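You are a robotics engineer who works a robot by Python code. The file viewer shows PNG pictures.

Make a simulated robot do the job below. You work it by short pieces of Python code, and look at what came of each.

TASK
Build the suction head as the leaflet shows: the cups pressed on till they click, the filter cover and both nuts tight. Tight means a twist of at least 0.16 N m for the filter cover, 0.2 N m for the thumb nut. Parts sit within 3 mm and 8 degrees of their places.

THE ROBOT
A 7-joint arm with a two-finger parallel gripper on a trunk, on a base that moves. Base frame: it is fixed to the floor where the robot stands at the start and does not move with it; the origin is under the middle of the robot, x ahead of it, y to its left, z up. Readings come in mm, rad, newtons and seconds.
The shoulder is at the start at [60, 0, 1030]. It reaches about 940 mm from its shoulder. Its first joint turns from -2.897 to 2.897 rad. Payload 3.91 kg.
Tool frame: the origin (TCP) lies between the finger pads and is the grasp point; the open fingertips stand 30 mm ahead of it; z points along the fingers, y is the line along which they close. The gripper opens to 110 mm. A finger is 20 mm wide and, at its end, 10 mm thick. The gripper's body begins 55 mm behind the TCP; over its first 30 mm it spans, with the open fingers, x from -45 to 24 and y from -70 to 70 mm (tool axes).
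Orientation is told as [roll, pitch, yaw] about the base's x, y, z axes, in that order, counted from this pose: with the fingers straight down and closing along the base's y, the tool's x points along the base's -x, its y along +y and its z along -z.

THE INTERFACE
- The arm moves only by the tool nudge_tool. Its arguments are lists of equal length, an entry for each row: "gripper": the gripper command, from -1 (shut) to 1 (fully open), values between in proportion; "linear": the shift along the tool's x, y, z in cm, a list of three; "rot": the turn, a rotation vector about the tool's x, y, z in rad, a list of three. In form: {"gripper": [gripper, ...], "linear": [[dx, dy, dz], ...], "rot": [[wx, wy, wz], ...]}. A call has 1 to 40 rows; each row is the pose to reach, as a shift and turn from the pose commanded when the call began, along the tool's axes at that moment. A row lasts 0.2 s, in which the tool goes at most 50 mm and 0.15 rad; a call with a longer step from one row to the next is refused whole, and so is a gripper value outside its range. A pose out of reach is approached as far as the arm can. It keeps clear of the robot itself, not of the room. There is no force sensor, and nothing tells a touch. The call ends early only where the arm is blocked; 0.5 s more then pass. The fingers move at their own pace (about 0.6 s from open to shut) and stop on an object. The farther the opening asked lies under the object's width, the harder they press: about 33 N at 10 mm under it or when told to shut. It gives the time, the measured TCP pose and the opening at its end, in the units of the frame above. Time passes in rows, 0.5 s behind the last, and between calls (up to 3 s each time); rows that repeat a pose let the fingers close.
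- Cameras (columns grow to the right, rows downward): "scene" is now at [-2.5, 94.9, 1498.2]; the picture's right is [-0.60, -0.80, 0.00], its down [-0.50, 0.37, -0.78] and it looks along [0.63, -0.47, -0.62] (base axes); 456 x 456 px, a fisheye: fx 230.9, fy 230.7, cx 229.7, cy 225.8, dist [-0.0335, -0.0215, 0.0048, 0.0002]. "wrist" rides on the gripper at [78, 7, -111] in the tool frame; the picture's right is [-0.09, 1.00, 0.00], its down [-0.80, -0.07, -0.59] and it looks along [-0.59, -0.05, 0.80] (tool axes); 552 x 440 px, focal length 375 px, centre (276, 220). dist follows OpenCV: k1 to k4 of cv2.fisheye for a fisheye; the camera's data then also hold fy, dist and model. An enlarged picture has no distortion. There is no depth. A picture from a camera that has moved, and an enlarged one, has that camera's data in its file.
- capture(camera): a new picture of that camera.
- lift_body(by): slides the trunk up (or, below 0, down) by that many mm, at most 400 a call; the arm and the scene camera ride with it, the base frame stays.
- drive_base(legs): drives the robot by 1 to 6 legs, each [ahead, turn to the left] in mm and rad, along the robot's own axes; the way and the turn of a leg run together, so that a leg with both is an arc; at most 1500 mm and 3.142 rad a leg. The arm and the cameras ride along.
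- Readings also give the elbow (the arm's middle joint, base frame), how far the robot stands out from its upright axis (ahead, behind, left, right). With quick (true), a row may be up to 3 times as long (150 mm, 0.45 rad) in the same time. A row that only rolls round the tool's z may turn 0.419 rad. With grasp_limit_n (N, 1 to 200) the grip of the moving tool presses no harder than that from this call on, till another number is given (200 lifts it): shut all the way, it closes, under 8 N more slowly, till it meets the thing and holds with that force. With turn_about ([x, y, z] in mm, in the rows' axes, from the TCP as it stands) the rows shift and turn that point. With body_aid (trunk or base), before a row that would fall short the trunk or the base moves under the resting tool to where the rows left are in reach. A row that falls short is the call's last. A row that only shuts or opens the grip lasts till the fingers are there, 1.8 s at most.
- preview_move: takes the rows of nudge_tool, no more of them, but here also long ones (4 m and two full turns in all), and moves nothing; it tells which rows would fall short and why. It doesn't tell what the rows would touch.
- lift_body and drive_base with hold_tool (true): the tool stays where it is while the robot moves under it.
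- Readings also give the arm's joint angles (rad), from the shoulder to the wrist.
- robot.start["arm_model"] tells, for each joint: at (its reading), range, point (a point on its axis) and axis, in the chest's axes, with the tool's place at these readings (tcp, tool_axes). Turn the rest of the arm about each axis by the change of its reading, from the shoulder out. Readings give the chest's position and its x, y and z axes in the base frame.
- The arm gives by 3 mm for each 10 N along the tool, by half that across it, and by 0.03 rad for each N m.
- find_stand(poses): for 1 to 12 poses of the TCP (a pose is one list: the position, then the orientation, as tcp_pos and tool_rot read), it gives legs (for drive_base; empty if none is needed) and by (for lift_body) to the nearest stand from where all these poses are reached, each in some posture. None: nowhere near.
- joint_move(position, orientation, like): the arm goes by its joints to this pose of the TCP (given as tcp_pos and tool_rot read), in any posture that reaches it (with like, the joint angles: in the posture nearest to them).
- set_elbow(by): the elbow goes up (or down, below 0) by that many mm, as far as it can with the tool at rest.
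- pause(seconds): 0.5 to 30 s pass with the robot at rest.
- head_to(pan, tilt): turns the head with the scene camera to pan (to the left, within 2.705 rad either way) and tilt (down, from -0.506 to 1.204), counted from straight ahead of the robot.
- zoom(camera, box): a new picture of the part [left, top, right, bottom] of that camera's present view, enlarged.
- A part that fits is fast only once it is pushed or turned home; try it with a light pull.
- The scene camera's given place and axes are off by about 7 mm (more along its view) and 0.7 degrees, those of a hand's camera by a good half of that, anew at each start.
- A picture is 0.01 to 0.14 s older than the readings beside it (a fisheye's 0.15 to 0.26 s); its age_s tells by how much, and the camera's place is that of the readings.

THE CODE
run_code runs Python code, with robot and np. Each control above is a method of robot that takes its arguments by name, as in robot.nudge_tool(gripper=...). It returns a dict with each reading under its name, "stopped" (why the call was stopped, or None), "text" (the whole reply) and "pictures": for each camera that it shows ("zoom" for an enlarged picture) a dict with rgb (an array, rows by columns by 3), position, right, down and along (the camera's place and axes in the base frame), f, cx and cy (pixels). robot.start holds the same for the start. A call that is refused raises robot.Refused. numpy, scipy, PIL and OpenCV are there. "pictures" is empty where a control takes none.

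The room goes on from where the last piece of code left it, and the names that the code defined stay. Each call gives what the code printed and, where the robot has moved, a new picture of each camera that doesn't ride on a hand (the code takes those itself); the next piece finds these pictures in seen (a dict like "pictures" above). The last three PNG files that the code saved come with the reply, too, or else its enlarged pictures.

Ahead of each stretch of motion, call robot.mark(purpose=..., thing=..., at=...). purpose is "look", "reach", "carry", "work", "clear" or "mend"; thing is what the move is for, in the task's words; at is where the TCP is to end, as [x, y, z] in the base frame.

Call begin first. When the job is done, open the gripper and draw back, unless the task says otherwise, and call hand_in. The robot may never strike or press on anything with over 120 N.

Request:
begin()

```text
The code runs in /workdir/runs/start0.
time: 0.0
tcp_pos: [282.6, -299.4, 1131.7]
tool_rot: [0.001, -0.001, 0.001]
gripper_width: 109.7
joint angles: [-0.386, -0.082, -1.253, 1.915, -0.082, 1.255, -0.84]
elbow: [54.4, -40.5, 1413.0]
trunk travel left (down, up): [-475.0, 135.0]
robot x, y, heading: [-2.1, 0.9, -0.003]
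stands out: [338.0, 250.0, 258.0, 369.0]
chest position: [-0.2, 0.0, 1030.1]
chest axes: [[1.0, 0.0, 0.0], [0.0, 1.0, 0.0], [0.0, 0.0, 1.0]]
head pan, tilt: [-0.641, 0.674]
at 0 s; pictures: scene
```

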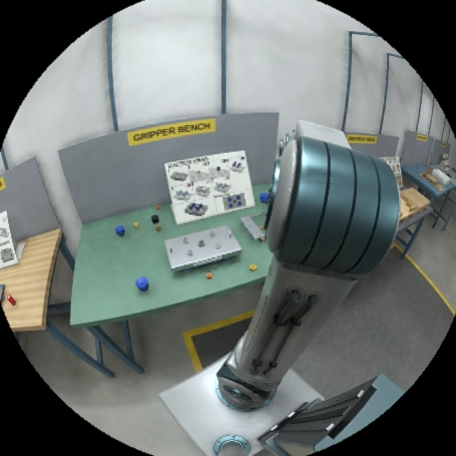

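```python
print(robot.start.keys())
print(robot.start['text'])
print(robot.start['arm_model'])
from PIL import Image
def save(p,name,scale=1):
    im=Image.fromarray(p['rgb'].astype(np.uint8))
    if scale!=1: im=im.resize((int(im.width*scale),int(im.height*scale)),Image.LANCZOS)
    im.save(name)
z=robot.zoom(camera='scene',box=[160,140,260,240])
print({k:v for k,v in z['pictures']['zoom'].items() if k!='rgb'}, z['pictures']['zoom']['rgb'].shape)
save(z['pictures']['zoom'],'leaf.png',2)
z2=robot.zoom(camera='scene',box=[100,170,290,320])
save(z2['pictures']['zoom'],'bench.png',2)
w=robot.capture(camera='wrist')
save(w['pictures']['wrist'],'w.png')
```

```text
dict_keys(['stopped', 'text', 'time', 'tcp_pos', 'tool_rot', 'gripper_width', 'joint angles', 'elbow', 'trunk travel left (down, up)', 'robot x, y, heading', 'stands out', 'chest position', 'chest axes', 'head pan, tilt', 'pictures', 'arm_model'])
time: 0.0
tcp_pos: [282.6, -299.4, 1131.7]
tool_rot: [0.001, -0.001, 0.001]
gripper_width: 109.7
joint angles: [-0.386, -0.082, -1.253, 1.915, -0.082, 1.255, -0.84]
elbow: [54.4, -40.5, 1413.0]
trunk travel left (down, up): [-475.0, 135.0]
robot x, y, heading: [-2.1, 0.9, -0.003]
stands out: [338.0, 250.0, 258.0, 369.0]
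chest position: [-0.2, 0.0, 1030.1]
chest axes: [[1.0, 0.0, 0.0], [0.0, 1.0, 0.0], [0.0, 0.0, 1.0]]
head pan, tilt: [-0.641, 0.674]
{'at': [-0.38589, -0.08255, -1.25262, 1.91428, -0.08238, 1.25419, -0.83968], 'range': [[-2.86234, 2.86234], [-1.46608, 2.05949], [-2.56563, 2.56563], [0.03491, 2.56563], [-2.86234, 2.86234], [-2.00713, 2.00713], [-3.00197, 3.00197]], 'point': [[60.0, 0.0, -159.9], [60.0, 0.0, 0.1], [51.3, -3.5, 113.7], [55.4, -40.6, 379.7], [131.9, -130.7, 380.7], [282.9, -299.1, 306.6], [282.9, -299.1, 236.6]], 'axis': [[0.0, 0.0, -1.0], [-0.3764, 0.9265, 0.0], [-0.0764, -0.031, 0.9966], [0.7592, 0.6461, 0.0783], [0.6343, -0.7076, -0.3113], [0.7446, 0.6675, 0.0001], [0.0001, 0.0, -1.0]], 'slides': [False, False, False, False, False, False, False], 'tcp': [282.9, -299.1, 101.6], 'tool_axes': [[-1.0, 0.0003, -0.0001], [0.0003, 1.0, 0.0], [0.0001, 0.0, -1.0]]}
{'position': array([  -2.5,   94.9, 1498.2]), 'right': array([-0.597 , -0.8023,  0.    ]), 'down': array([-0.5003,  0.3723, -0.7817]), 'along': array([ 0.6272, -0.4667, -0.6236]), 'f': 967.7, 'cx': 320.3, 'cy': 394.1, 'age_s': 0.25} (456, 456, 3)
at 0 s; pictures: leaf.png, bench.png, w.png
```

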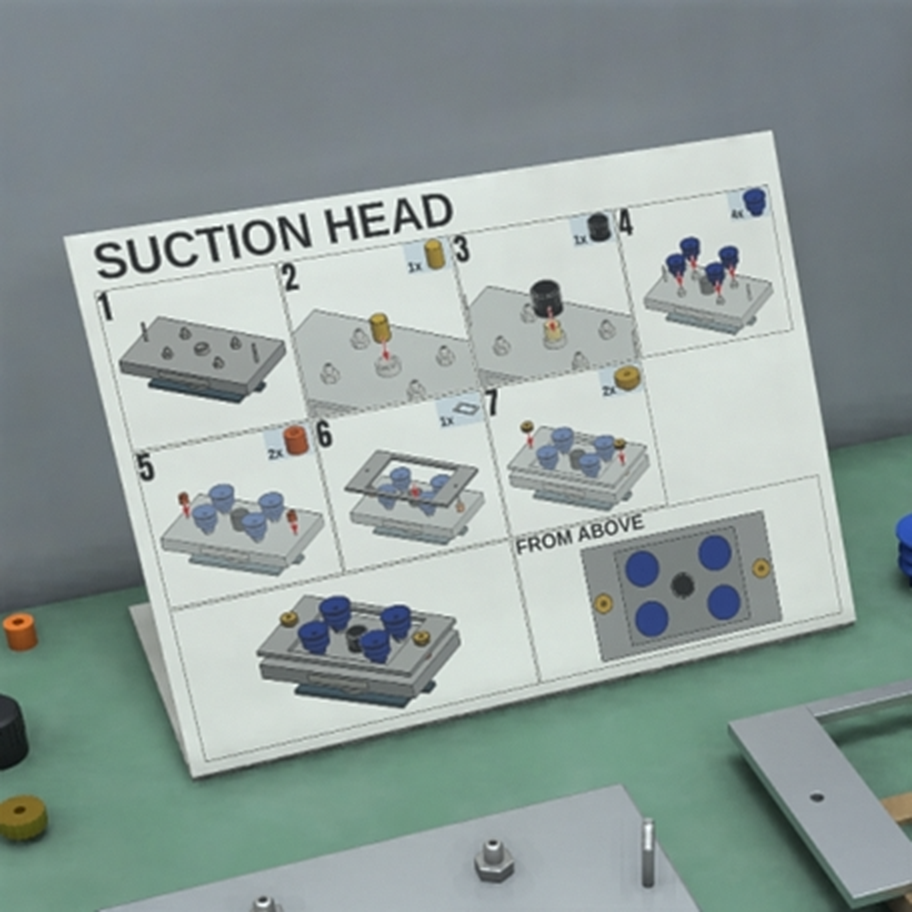

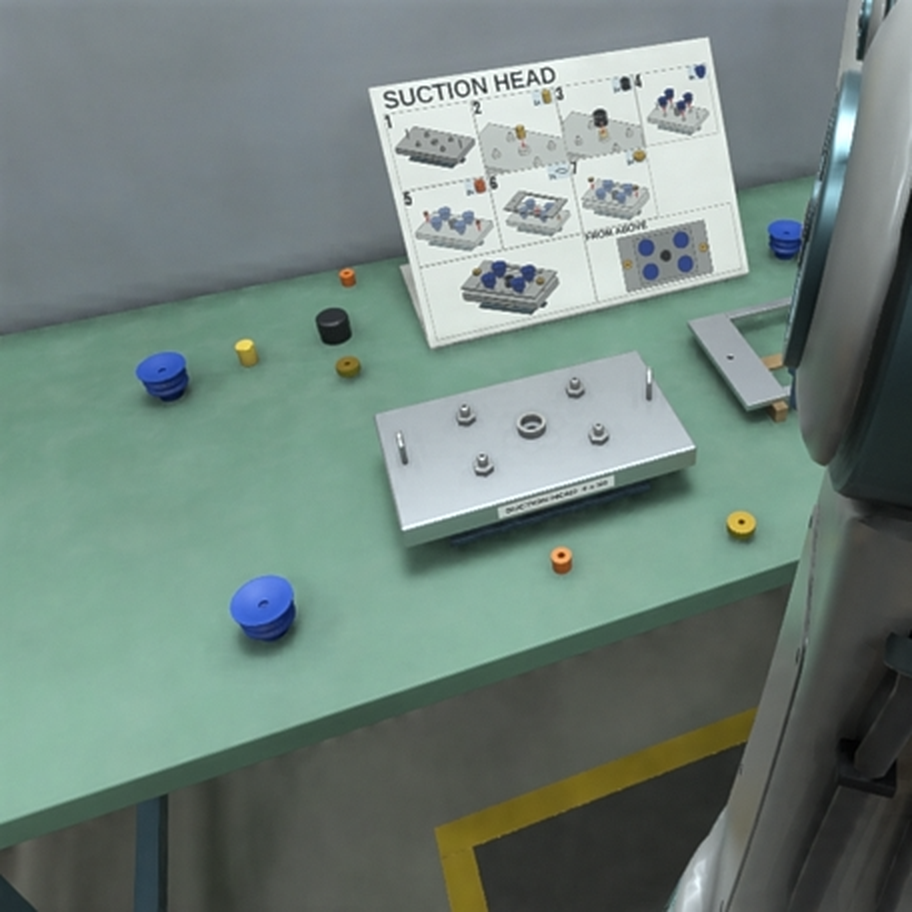

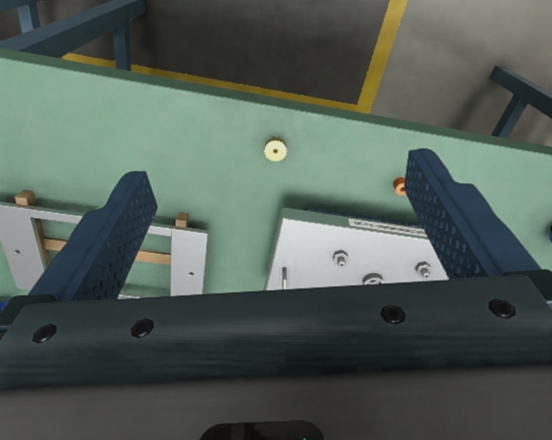

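```python
def zs(box,name,cam='scene',scale=2):
    z=robot.zoom(camera=cam,box=box)['pictures']['zoom']
    save(z,name,scale)
    return z
a=zs([165,155,215,205],'a.png')
b=zs([205,148,255,198],'b.png')
c=zs([178,180,250,228],'c.png')
print(w['pictures']['wrist']['position'],w['pictures']['wrist']['along'])
```

```text
[ 204.3 -293.  1244.7] [ 0.5928 -0.054  -0.8035]
at 0 s; pictures: a.png, b.png, c.png
```

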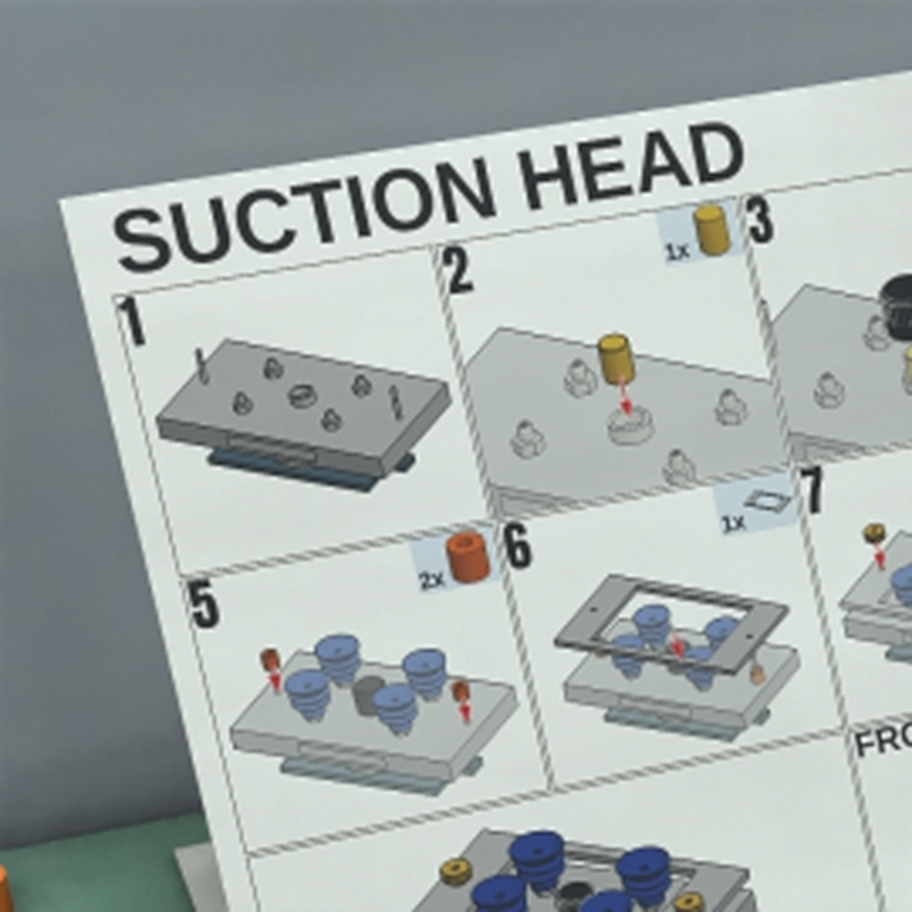

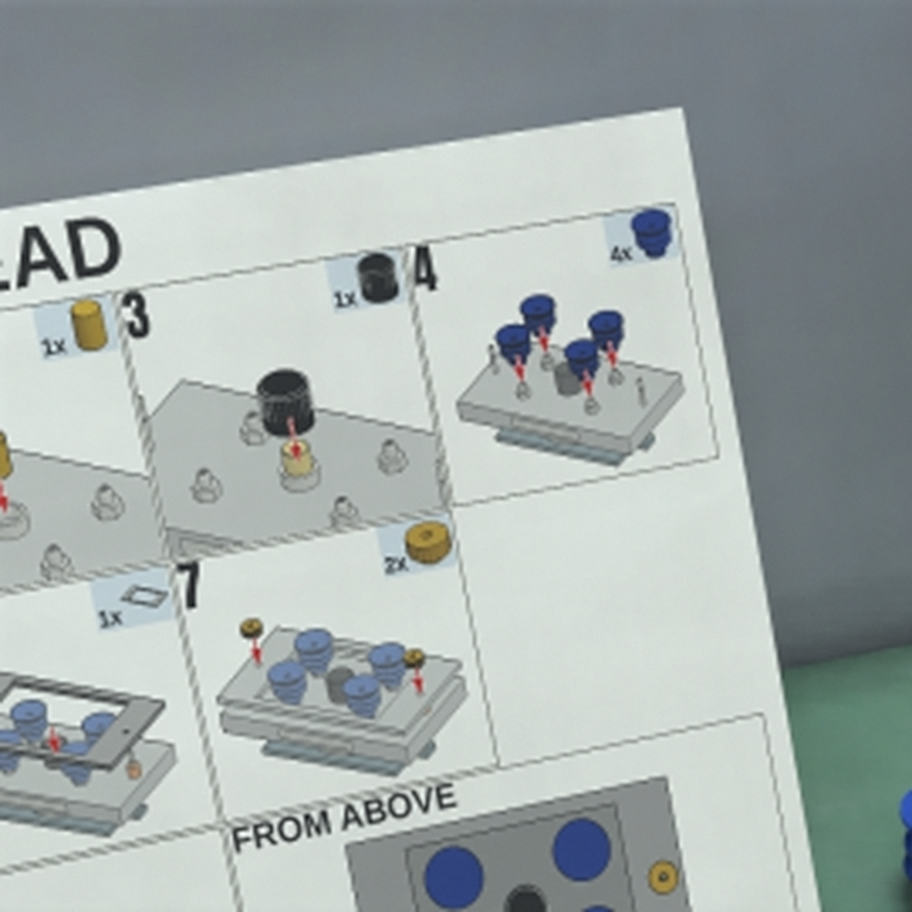

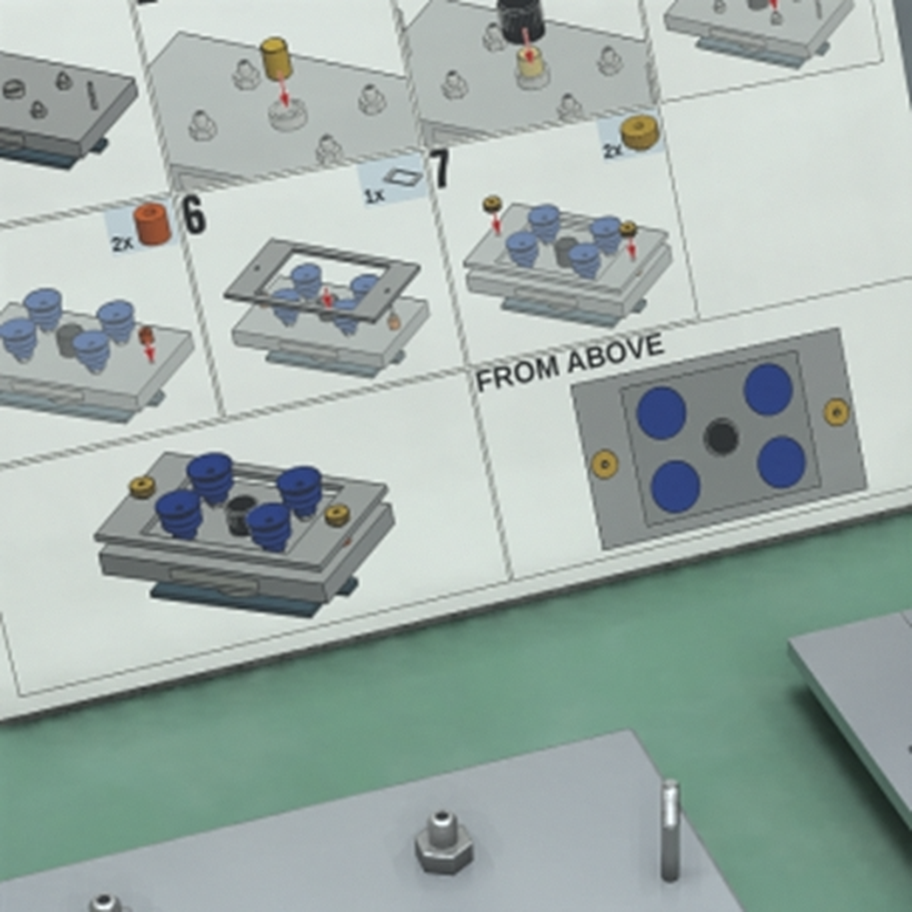

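```python
A=zs([108,200,172,264],'a.png')
B=zs([160,215,245,300],'b.png')
C=zs([225,180,290,280],'c.png')
print(A['rgb'].shape,B['rgb'].shape,C['rgb'].shape)
```

```text
(456, 456, 3) (456, 456, 3) (456, 456, 3)
at 0 s; pictures: a.png, b.png, c.png
```

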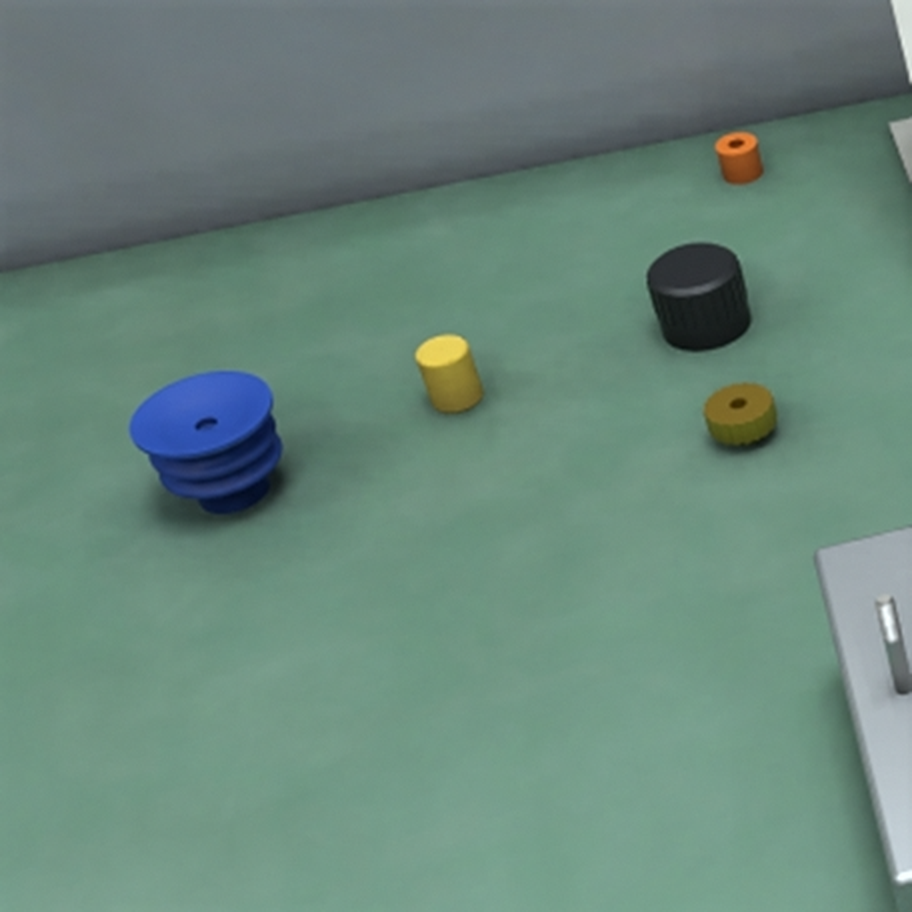

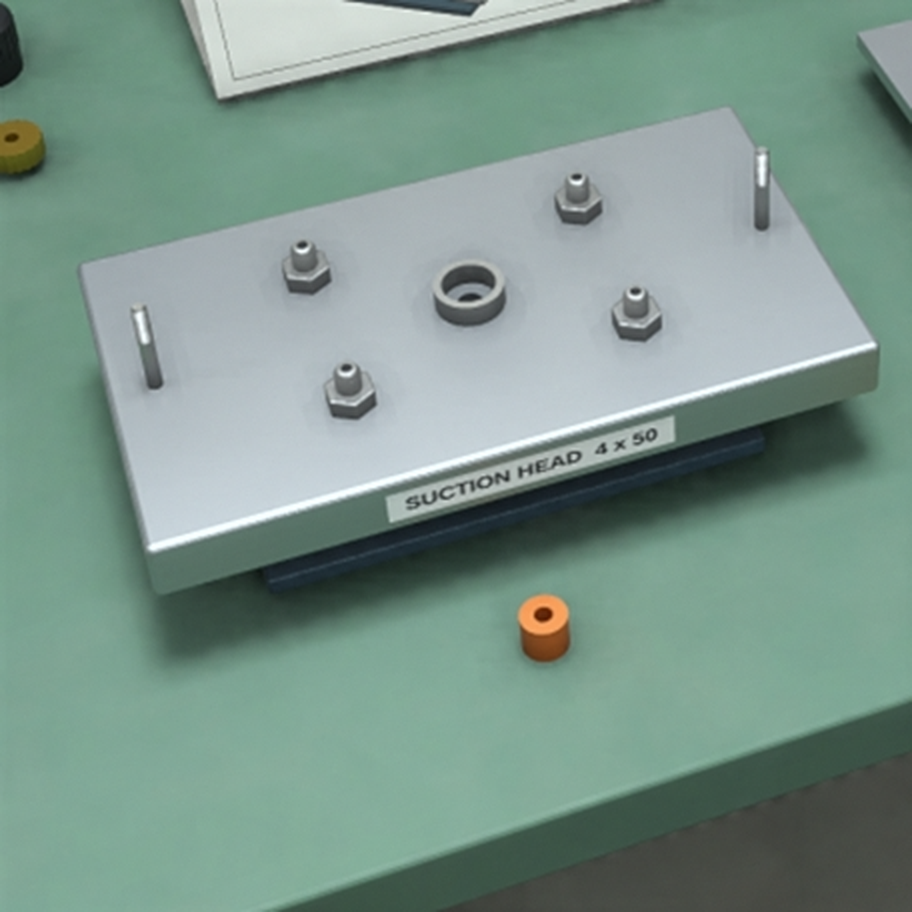

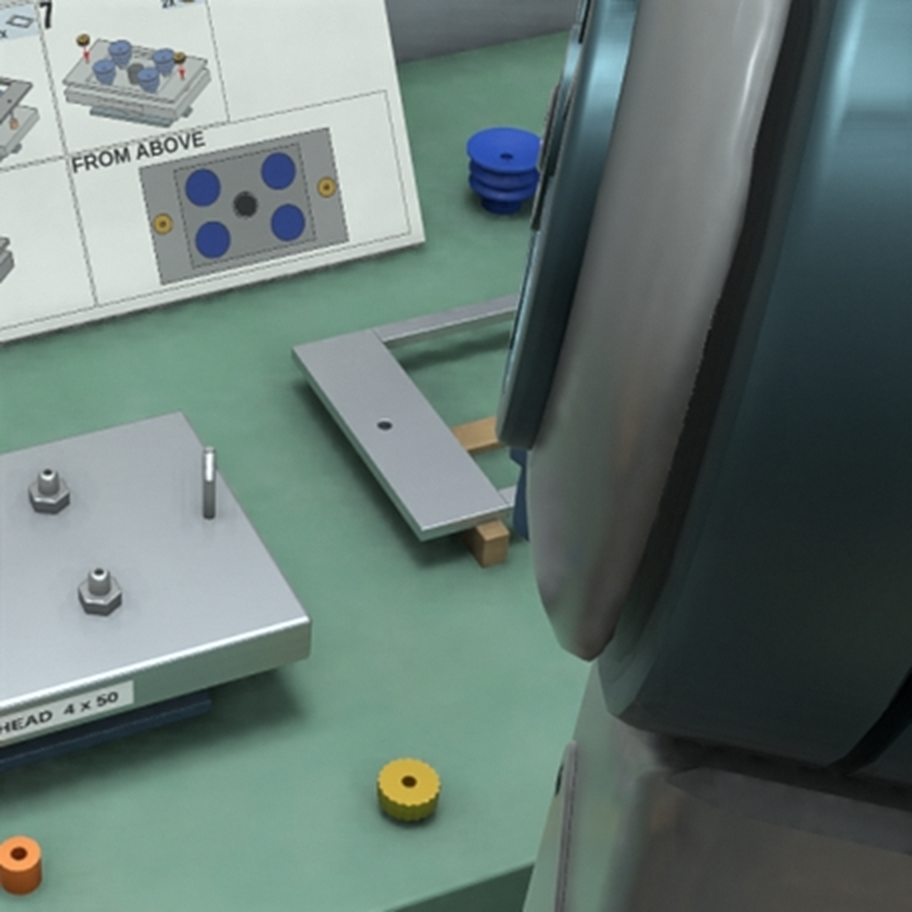

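```python
from scipy.spatial.transform import Rotation as Rot
import cv2, pickle
np.set_printoptions(precision=2,suppress=True,linewidth=150)
def ray(p,u,v,s=1):
    # u,v in saved picture (scale s)
    u=(u+0.5)/s-0.5; v=(v+0.5)/s-0.5
    d=np.array(p['along'])+np.array(p['right'])*(u-p['cx'])/p['f']+np.array(p['down'])*(v-p['cy'])/p['f']
    return np.array(p['position'],float),d/np.linalg.norm(d)
def onz(r,z):
    o,d=r; return o+d*(z-o[2])/d[2]
def tri(*rs):
    M=np.zeros((3,3));b=np.zeros(3)
    for o,d in rs:
        P=np.eye(3)-np.outer(d,d);M+=P;b+=P@o
    x=np.linalg.solve(M,b)
    return x,[float(np.linalg.norm(np.cross(x-o,d))) for o,d in rs]
def proj(p,X,s=1):
    q=np.array(X,float)-p['position']
    zz=q@p['along']
    return (np.array([p['cx']+p['f']*(q@p['right'])/zz,p['cy']+p['f']*(q@p['down'])/zz])+0.5)*s-0.5
W1=zs([250,120,450,300],'a.png','wrist')
W2=zs([0,170,220,320],'b.png','wrist')
print(W1['rgb'].shape,{k:v for k,v in W1.items() if k!='rgb'})
print({k:v for k,v in w['pictures']['wrist'].items() if k!='rgb'})
```

```text
(440, 552, 3) {'position': array([ 204.3, -293. , 1244.7]), 'right': array([ 0.09,  1.  , -0.  ]), 'down': array([ 0.8 , -0.07,  0.6 ]), 'along': array([ 0.59, -0.05, -0.8 ]), 'f': 915.8, 'cx': 95.1, 'cy': 244.4, 'age_s': 0.039}
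{'position': array([ 204.3, -293. , 1244.7]), 'right': array([ 0.09,  1.  , -0.  ]), 'down': array([ 0.8 , -0.07,  0.6 ]), 'along': array([ 0.59, -0.05, -0.8 ]), 'f': 374.6, 'cx': 276.0, 'cy': 220.0, 'age_s': 0.039}
at 0 s; pictures: a.png, b.png
```

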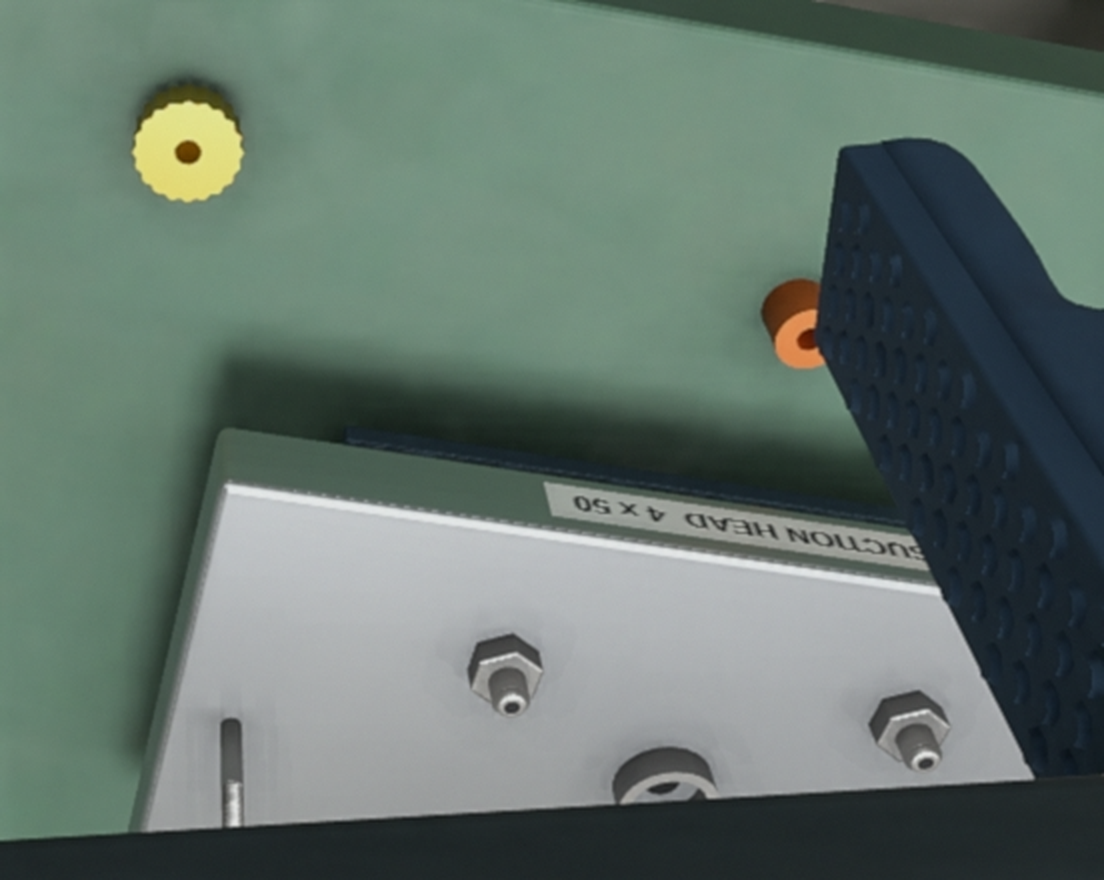

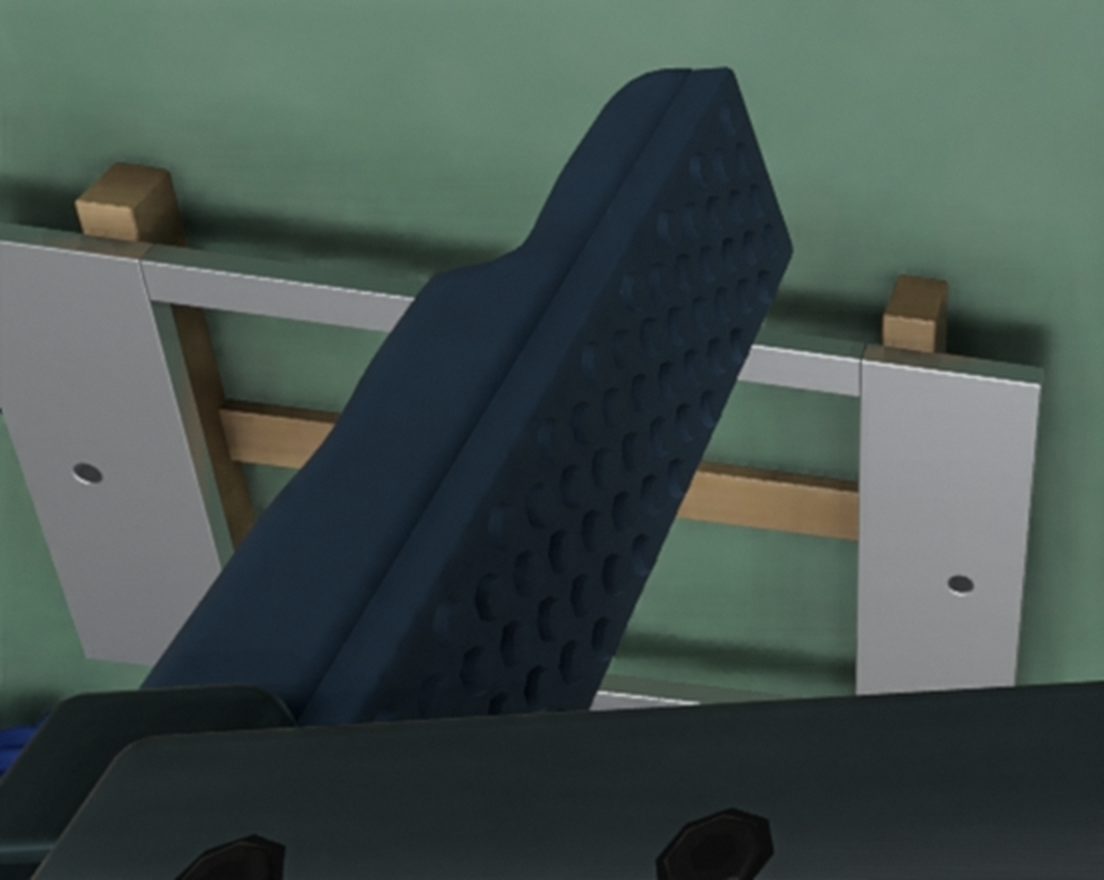

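```python
print('nut',tri(ray(W1,188,152,2),ray(C,408,781,2)))
print('spacer',tri(ray(W1,808,339,2),ray(B,543,614,2)))
print('nip fr',tri(ray(W1,512,707,2),ray(B,636,291,2)))
print('nip fl',tri(ray(W1,925,762,2),ray(B,346,369,2)))
print('stud base R',tri(ray(W1,231,722,2),ray(B,762,226,2)))
print('corner',tri(ray(W1,227,484,2),ray(B,877,345,2)))
print('frame hole',tri(ray(W2,961,584,2),ray(C,385,425,2)))
print('frame corner',tri(ray(W2,1040,383,2),ray(C,421,529,2)))
print('wood corner bottom',tri(ray(W2,948,280,2),ray(C,484,565,2)))
```

```text
nut (array([ 396.67, -310.93,  852.89]), [1.2011044125278183, 1.2011044125276769])
spacer (array([ 462.84, -159.94,  850.91]), [0.9540009158462017, 0.9540009158461576])
nip fr (array([ 521.87, -242.57,  915.75]), [1.2655123600605027, 1.2655123600606466])
nip fl (array([ 551.86, -137.92,  913.9 ]), [1.1355453346871143, 1.1355453346871833])
stud base R (array([ 537.69, -312.74,  898.85]), [1.789536454612792, 1.7895364546128503])
corner (array([ 460.13, -307.6 ,  898.81]), [1.1446631914688736, 1.1446631914688494])
frame hole (array([ 569.8 , -446.32,  865.81]), [2.2000489138055936, 2.2000489138053148])
frame corner (array([ 500.63, -409.52,  865.57]), [2.250640278024925, 2.2506402780250467])
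wood corner bottom (array([ 479.4 , -432.39,  846.08]), [2.0553073592575095, 2.055307359257321])
at 0 s; pictures: none, as the robot has not moved
```

```python
Z=zs([100,170,290,320],'a.png')
def P(p,u,v,z): return onz(ray(p,u,v,2),z)
T=838
print('filter top',P(A,443,351,T+25),'bot',P(A,457,397,T))
print('cover top',P(A,694,268,T+28),'bot',P(A,704,322,T))
print('nutB top',P(A,738,403,T+13))
print('spacerB top',P(A,737,143,T+16))
print('cupL',P(A,203,414,T+42),'bot',P(A,233,492,T))
print('cupFront',P(Z,263,601,T+42))
print('cupR',P(C,506,150,T+42))
print('socket',P(B,469,285,907))
for n,uv in dict(fl=(346,369),fr=(636,291),bl=(302,245),br=(576,177)).items(): print(n,P(B,*uv,914.5))
print('studL',P(B,155,384,898),'studR',P(B,762,226,898))
for uv in [(80,266),(729,108),(877,345),(150,549)]: print('corner',P(B,*uv,898))
print('leaflet',P(Z,432,348,T),P(Z,749,273,T),P(Z,401,266,T))
print('wall',P(A,0,270,T),P(A,900,97,T),P(C,570,32,T))
print('front edge',P(Z,0,825,T),P(Z,790,565,T))
lt=ray(Z,370,88,2); 
for z in [1000,1020,1050,1080]: print(onz(lt,z),onz(ray(Z,709,39,2),z))
# sizes
def sz(p,X,px): return px/2/p['f']*((np.array(X)-p['position'])@p['along'])
print('filter d',sz(A,P(A,443,351,T+25),54),'cover',sz(A,P(A,694,268,T+28),94),'nut',sz(A,P(A,738,403,T+13),70),'spacer',sz(A,P(A,737,143,T+16),42),'cup',sz(A,P(A,203,414,T+42),142))
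print('socket od',sz(B,P(B,469,285,907),71),'id',sz(B,P(B,469,285,907),52),'nipple',sz(B,P(B,346,369,914),26),'stud',sz(B,P(B,762,226,898),14))
```

```text
filter top [912.84 -32.22 863.  ] bot [916.26 -32.09 838.  ]
cover top [ 902.6  -129.52  866.  ] bot [ 904.75 -128.47  838.  ]
nutB top [ 830.25 -114.76  851.  ]
spacerB top [ 996.4  -183.95  854.  ]
cupL [903.19  53.42 880.  ] bot [909.83  54.   838.  ]
cupFront [546.81  67.61 880.  ]
cupR [ 713.94 -662.39  880.  ]
socket [ 571.65 -199.75  907.  ]
fl [ 552.85 -138.09  914.5 ]
fr [ 524.71 -243.87  914.5 ]
bl [ 621.17 -156.84  914.5 ]
br [ 592.65 -261.91  914.5 ]
studL [603.21 -85.24 898.  ] studR [ 540.86 -314.26  898.  ]
corner [679.03 -89.65 898.  ]
corner [ 608.71 -347.86  898.  ]
corner [ 462.2  -308.54  898.  ]
corner [532.5  -50.12 898.  ]
leaflet [ 815.4  -208.11  838.  ] [ 714.27 -603.41  838.  ] [ 994.96 -253.44  838.  ]
wall [1113.87   92.95  838.  ] [1012.77 -265.29  838.  ] [ 850.97 -857.9   838.  ]
front edge [507.06 276.2  838.  ] [ 343.31 -322.12  838.  ]
[1176.11 -321.85 1000.  ] [1045.74 -803.38 1000.  ]
[1128.8  -305.12 1020.  ] [1003.65 -767.32 1020.  ]
[1057.82 -280.02 1050.  ] [ 940.53 -713.23 1050.  ]
[ 986.85 -254.93 1080.  ] [ 877.41 -659.14 1080.  ]
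filter d 20.80654604590329 cover 37.52453262758942 nut 26.819684754237862 spacer 18.20792831789463 cup 51.704673618608425
socket od 26.67492933175388 id 19.53656796128453 nipple 9.265972373364269 stud 5.50114773493656
at 0 s; pictures: a.png
```

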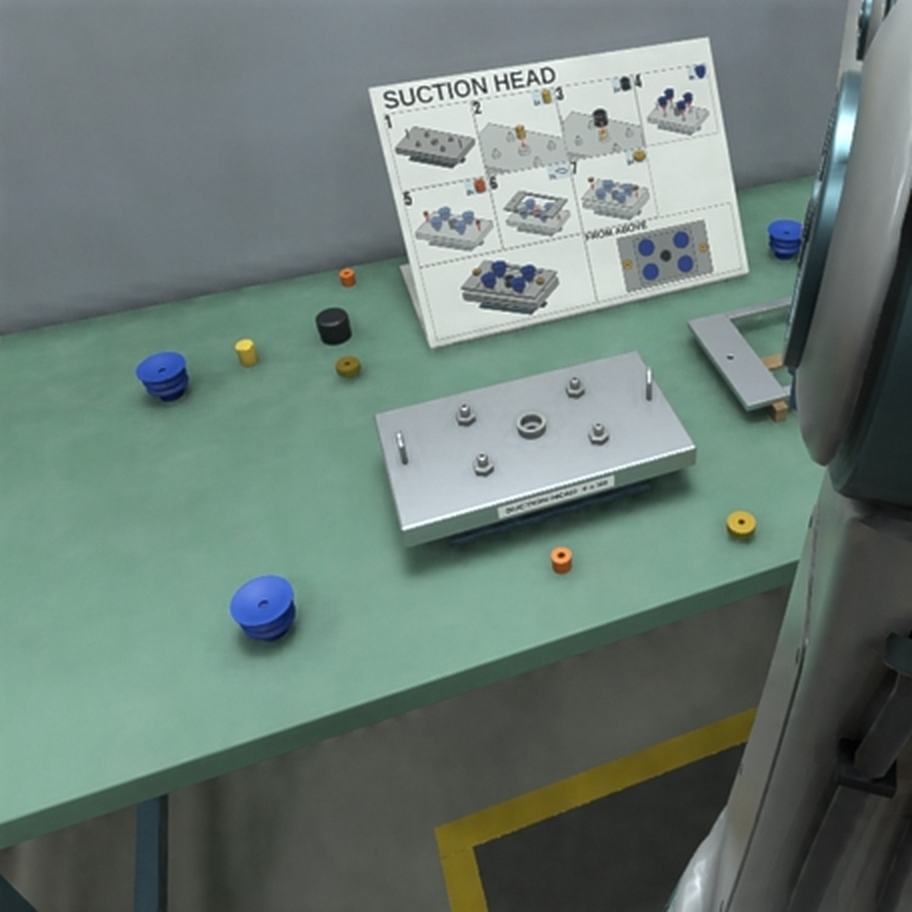

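```python
D=zs([130,290,340,456],'a.png')
print('cup4',P(W2,5,745,T+25))
th=-0.266
U=np.array([np.cos(th),np.sin(th),0]);V=np.array([-np.sin(th),np.cos(th),0])
def uv(X): return np.array([X[:2]@U[:2],X[:2]@V[:2]])
print(uv(P(W2,5,745,T+25)))
for uvp in [(88,473),(961,584),(1040,383),(88,657)]: print(P(W2,*uvp,866),uv(P(W2,*uvp,866)))
poses=[[913,-32,870,0,0,th],[903,-129,870,0,0,th],[903,53,870,0,0,th],[547,68,870,0,0,th],[572,-200,940,0,0,th],[397,-311,870,0,0,th],[463,-160,870,0,0,th]]
print(robot.find_stand(poses=poses)['text'])
print(robot.find_stand(poses=poses+[[996,-184,870,0,-0.3,th],[714,-662,870,0,0,th]])['text'])
```

```text
cup4 [ 610.74 -751.93  863.  ]
[ 786.93 -564.93]
[ 505.16 -668.91  866.  ] [ 663.23 -512.59]
[ 566.58 -445.45  866.  ] [ 663.75 -280.85]
[ 497.45 -409.06  866.  ] [ 587.49 -263.91]
[ 573.09 -704.24  866.  ] [ 738.06 -528.82]
legs: [[0.0, -0.244], [309.2, 0.0], [0.0, 0.506]]
by: -200.0
legs: [[0.0, -0.464], [335.4, 0.0], [0.0, -0.059]]
by: -300.0
at 0 s; pictures: scene, a.png
```

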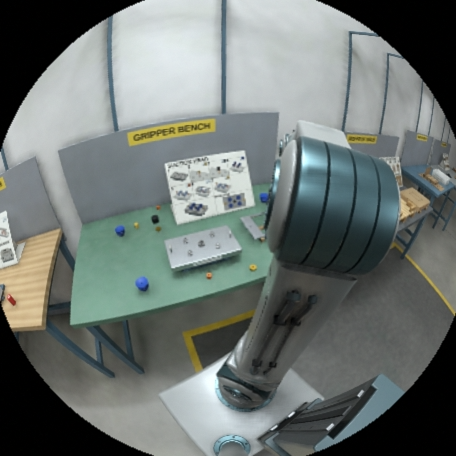

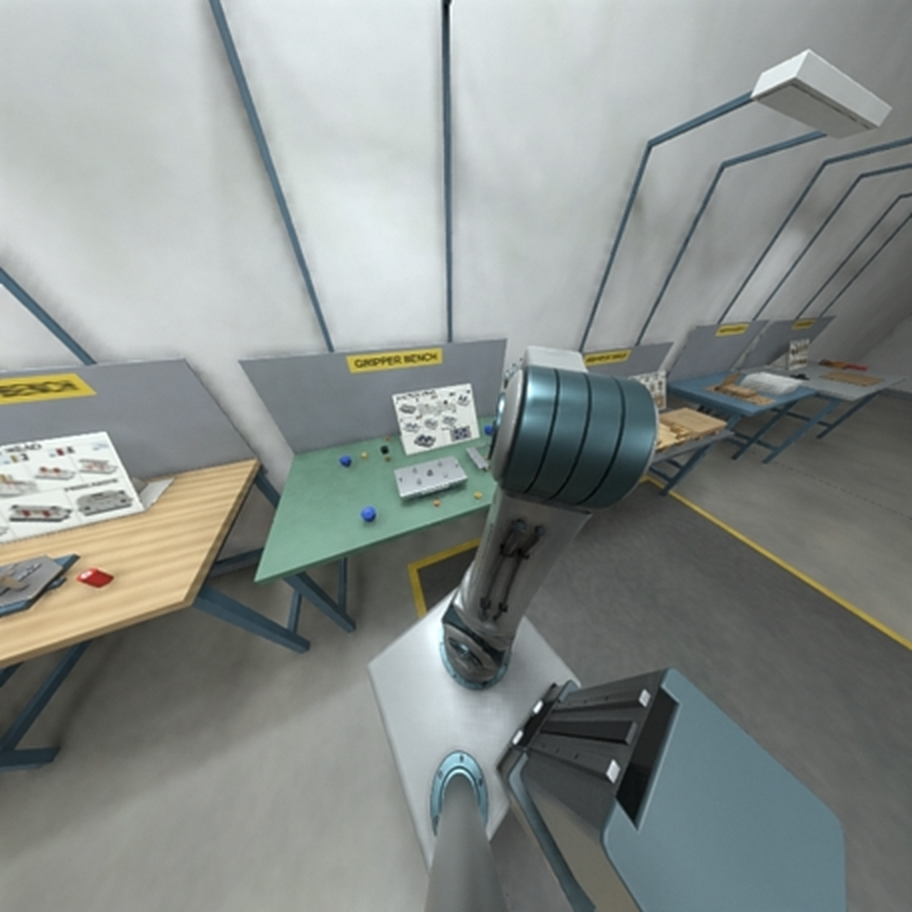

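```python
for z in [650,700,750,800,850]:
    print(z,P(D,475,688,z),P(D,441,655,z),'corner',P(D,367,666,z),P(D,440,601,z),P(D,580,682,z),P(D,430,870,z),'mast',P(D,458,790,z))
s=robot.start['pictures']['scene']; print({k:v for k,v in s.items() if k!='rgb'})
E=zs([150,340,280,456],'a.png')
F=zs([60,280,200,420],'b.png')
```

```text
650 [ 13.82  19.1  650.  ] [123.67  56.46 650.  ] corner [230.59 239.03 650.  ] [240.6  -16.74 650.  ] [-149.67 -219.3   650.  ] [-110.63  235.88  650.  ] mast [-77.59 145.69 650.  ]
700 [ 12.86  23.57 700.  ] [116.23  58.72 700.  ] corner [216.85 230.54 700.  ] [226.27 -10.16 700.  ] [-141.   -200.78  700.  ] [-104.26  227.57  700.  ] mast [-73.16 142.69 700.  ]
750 [ 11.9   28.04 750.  ] [108.79  60.99 750.  ] corner [203.11 222.04 750.  ] [211.94  -3.57 750.  ] [-132.32 -182.25  750.  ] [-97.89 219.26 750.  ] mast [-68.73 139.7  750.  ]
800 [ 10.94  32.51 800.  ] [101.36  63.26 800.  ] corner [189.37 213.54 800.  ] [197.61   3.01 800.  ] [-123.65 -163.73  800.  ] [-91.51 210.95 800.  ] mast [-64.31 136.71 800.  ]
850 [  9.97  36.97 850.  ] [ 93.92  65.52 850.  ] corner [175.63 205.05 850.  ] [183.28   9.59 850.  ] [-114.97 -145.21  850.  ] [-85.14 202.64 850.  ] mast [-59.88 133.71 850.  ]
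{'position': array([  -2.5,   94.9, 1498.2]), 'right': array([-0.6, -0.8,  0. ]), 'down': array([-0.5 ,  0.37, -0.78]), 'along': array([ 0.63, -0.47, -0.62]), 'f': 230.9, 'cx': 229.7, 'cy': 225.8, 'fy': 230.7, 'dist': array([-0.03, -0.02,  0.  ,  0.  ]), 'model': 'fisheye', 'age_s': 0.25}
at 0 s; pictures: a.png, b.png
```

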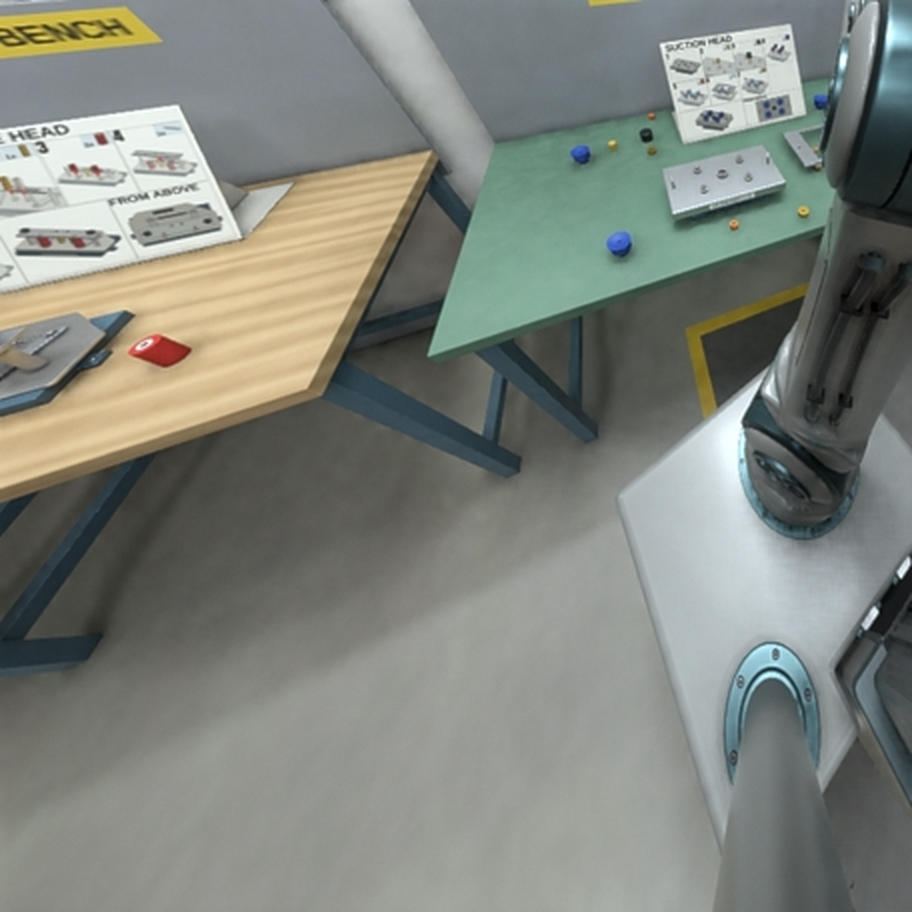

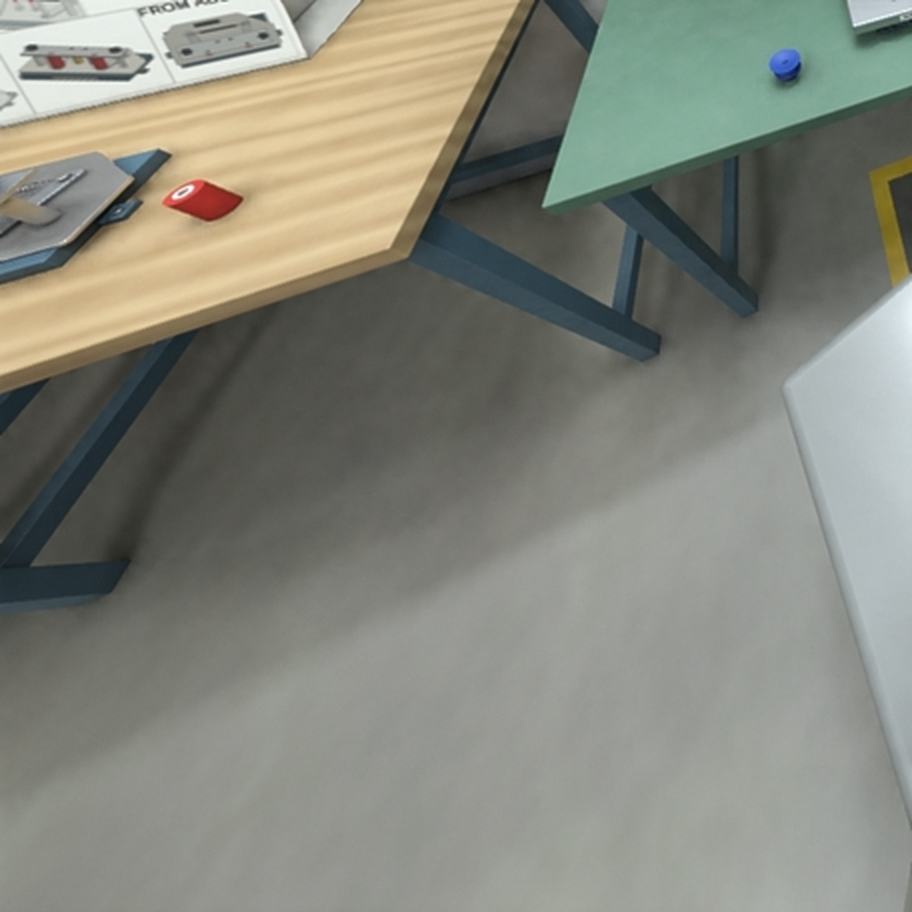

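```python
E=zs([385,165,455,255],'a.png')
F=zs([0,0,180,130],'b.png','wrist')
G=zs([400,20,552,170],'c.png','wrist')
```

```text
at 0 s; pictures: a.png, b.png, c.png
```

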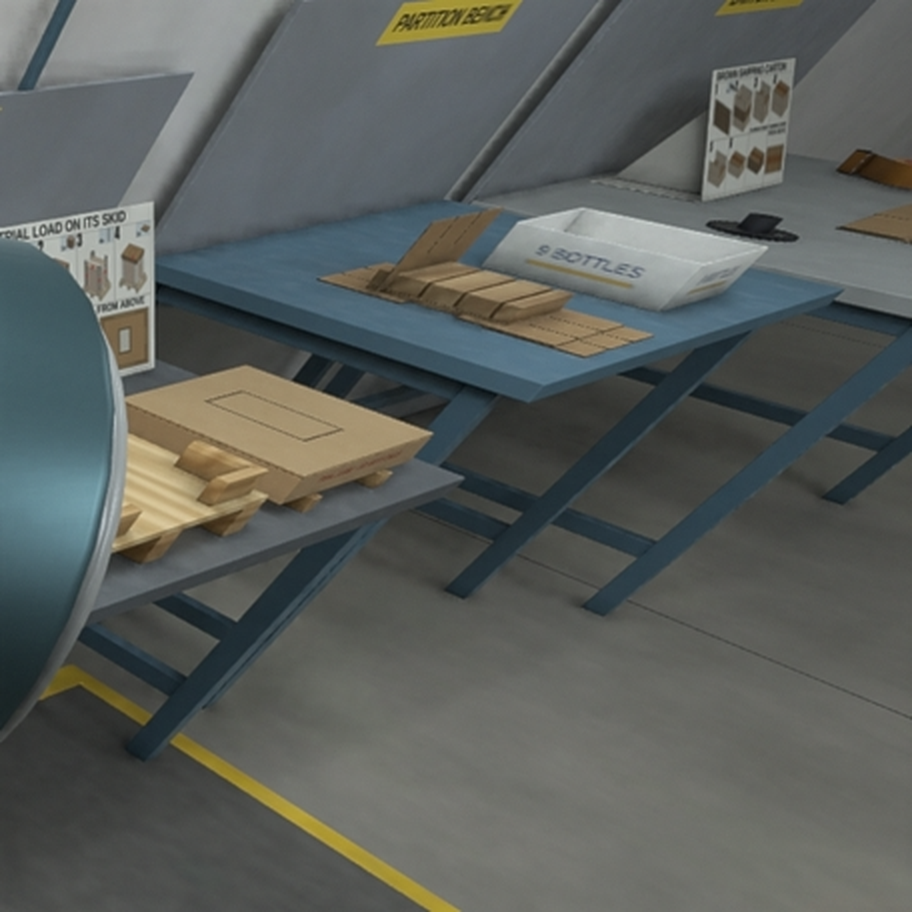

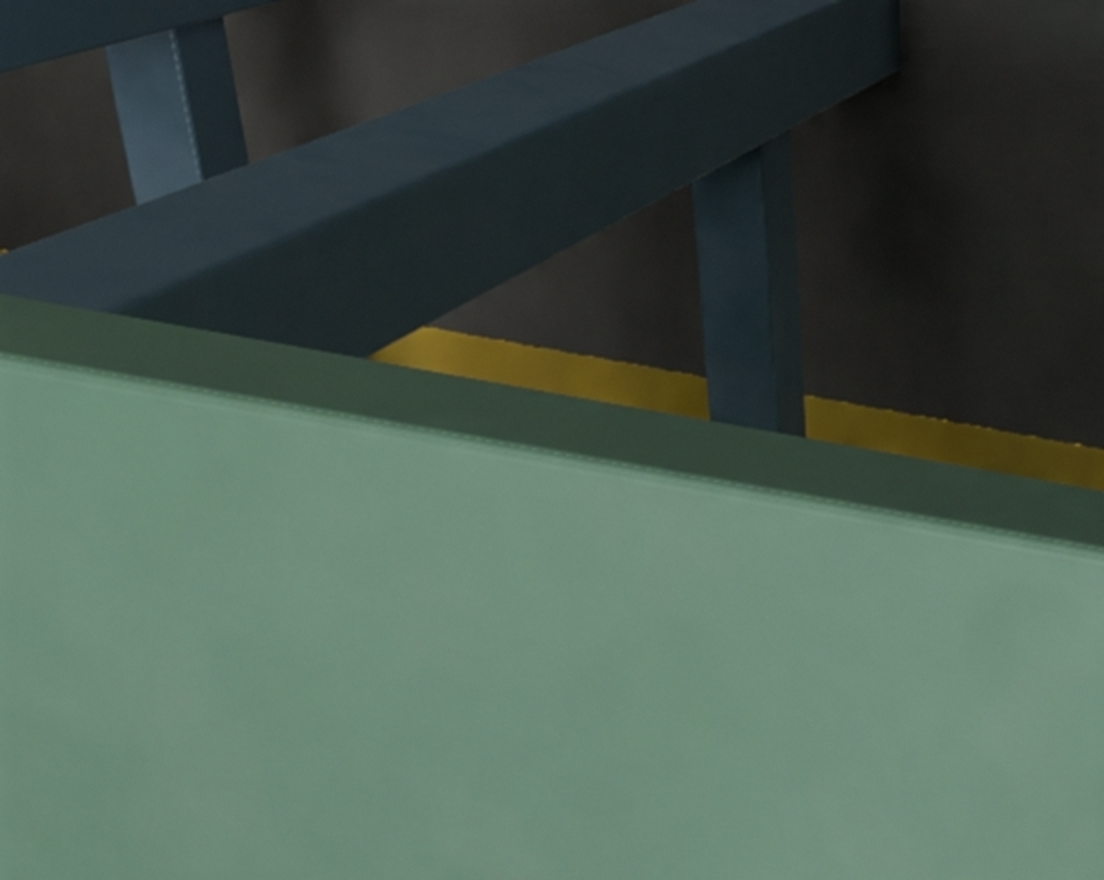

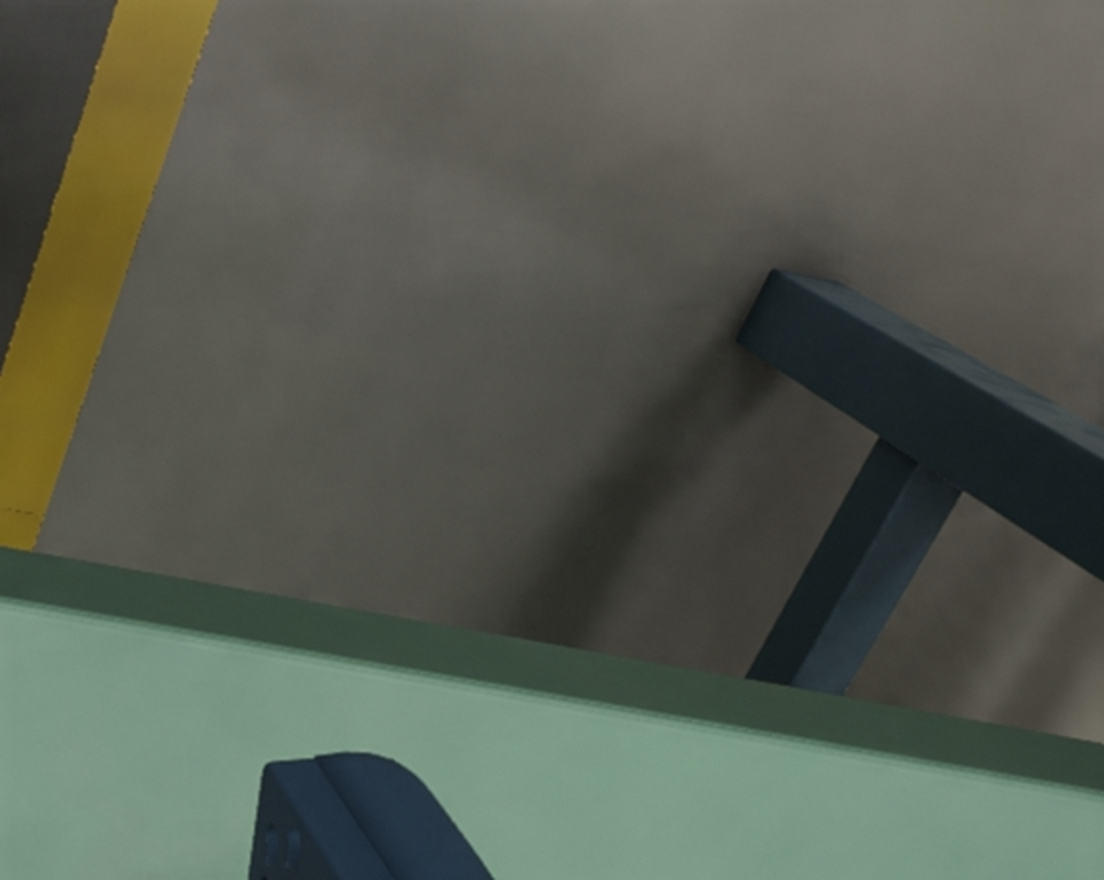

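```python
AM=robot.start['arm_model']
q0=np.array(AM['at']);PT=np.array(AM['point']);AX=np.array(AM['axis']);AX/=np.linalg.norm(AX,axis=1)[:,None];RG=np.array(AM['range'])
R0=np.diag([-1.,1,-1])
def fk(q):
    R=np.eye(3);t=np.zeros(3);pts=[]
    for i in range(7):
        pts.append(R@PT[i]+t)
        Ri=Rot.from_rotvec(AX[i]*(q[i]-q0[i])).as_matrix()
        t=t+R@(PT[i]-Ri@PT[i]);R=R@Ri
    return R@np.array(AM['tcp'])+t,R@np.array(AM['tool_axes']).T,np.array(pts)
for j4 in [0.035,0.1,0.2,0.3,0.5,0.7,1,2,2.3,2.5,2.565]:
    q=q0.copy();q[3]=j4;print(j4,np.linalg.norm(fk(q)[2][5]-PT[1]))
tg=dict(filter=(889,208,870),cover=(905,112,870),nutB=(831,106,870),spacerB=(1009-80,83,855),cupL=(858,288,880),cupR=(862,-452,880),cup4=(790,-575,880),frame=(594,-397,880),cupF=(510,209,880),nutF=(464,-196,870),spacerF=(489,-33,870),sock=(603,-43,930),nipFL=(568,11,945),nipFR=(568,-98,945))
for S in [(290,-100,950),(290,-100,900),(270,-100,900),(290,-100,860),(250,-100,950)]:
    print(S,{k:int(np.linalg.norm(np.array(v)+[0,0,205]-S)) for k,v in tg.items()})
```

```text
0.035 731.1141212538416
0.1 732.7722253102445
0.2 733.8140839186469
0.3 733.0248095024405
0.5 725.9653867226385
0.7 711.6648522983979
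1 676.9708029105143
2 458.71855359854004
2.3 368.2229586467984
2.5 303.2798315572543
2.565 281.5210901275337
(290, -100, 950) {'filter': 685, 'cover': 662, 'nutB': 592, 'spacerB': 673, 'cupL': 700, 'cupR': 685, 'cup4': 702, 'frame': 445, 'cupF': 402, 'nutF': 234, 'spacerF': 244, 'sock': 368, 'nipFL': 360, 'nipFR': 342}
(290, -100, 900) {'filter': 695, 'cover': 673, 'nutB': 604, 'spacerB': 683, 'cupL': 712, 'cupR': 696, 'cup4': 714, 'frame': 463, 'cupF': 422, 'nutF': 264, 'spacerF': 273, 'sock': 395, 'nipFL': 390, 'nipFR': 373}
(270, -100, 900) {'filter': 713, 'cover': 691, 'nutB': 622, 'spacerB': 702, 'cupL': 728, 'cupR': 713, 'cup4': 728, 'frame': 476, 'cupF': 432, 'nutF': 278, 'spacerF': 288, 'sock': 411, 'nipFL': 404, 'nipFR': 388}
(290, -100, 860) {'filter': 707, 'cover': 685, 'nutB': 617, 'spacerB': 694, 'cupL': 723, 'cupR': 708, 'cup4': 725, 'frame': 480, 'cupF': 441, 'nutF': 292, 'spacerF': 300, 'sock': 420, 'nipFL': 416, 'nipFR': 401}
(250, -100, 950) {'filter': 720, 'cover': 699, 'nutB': 628, 'spacerB': 711, 'cupL': 733, 'cupR': 718, 'cup4': 731, 'frame': 474, 'cupF': 425, 'nutF': 265, 'spacerF': 277, 'sock': 402, 'nipFL': 391, 'nipFR': 375}
at 0 s; pictures: none, as the robot has not moved
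```

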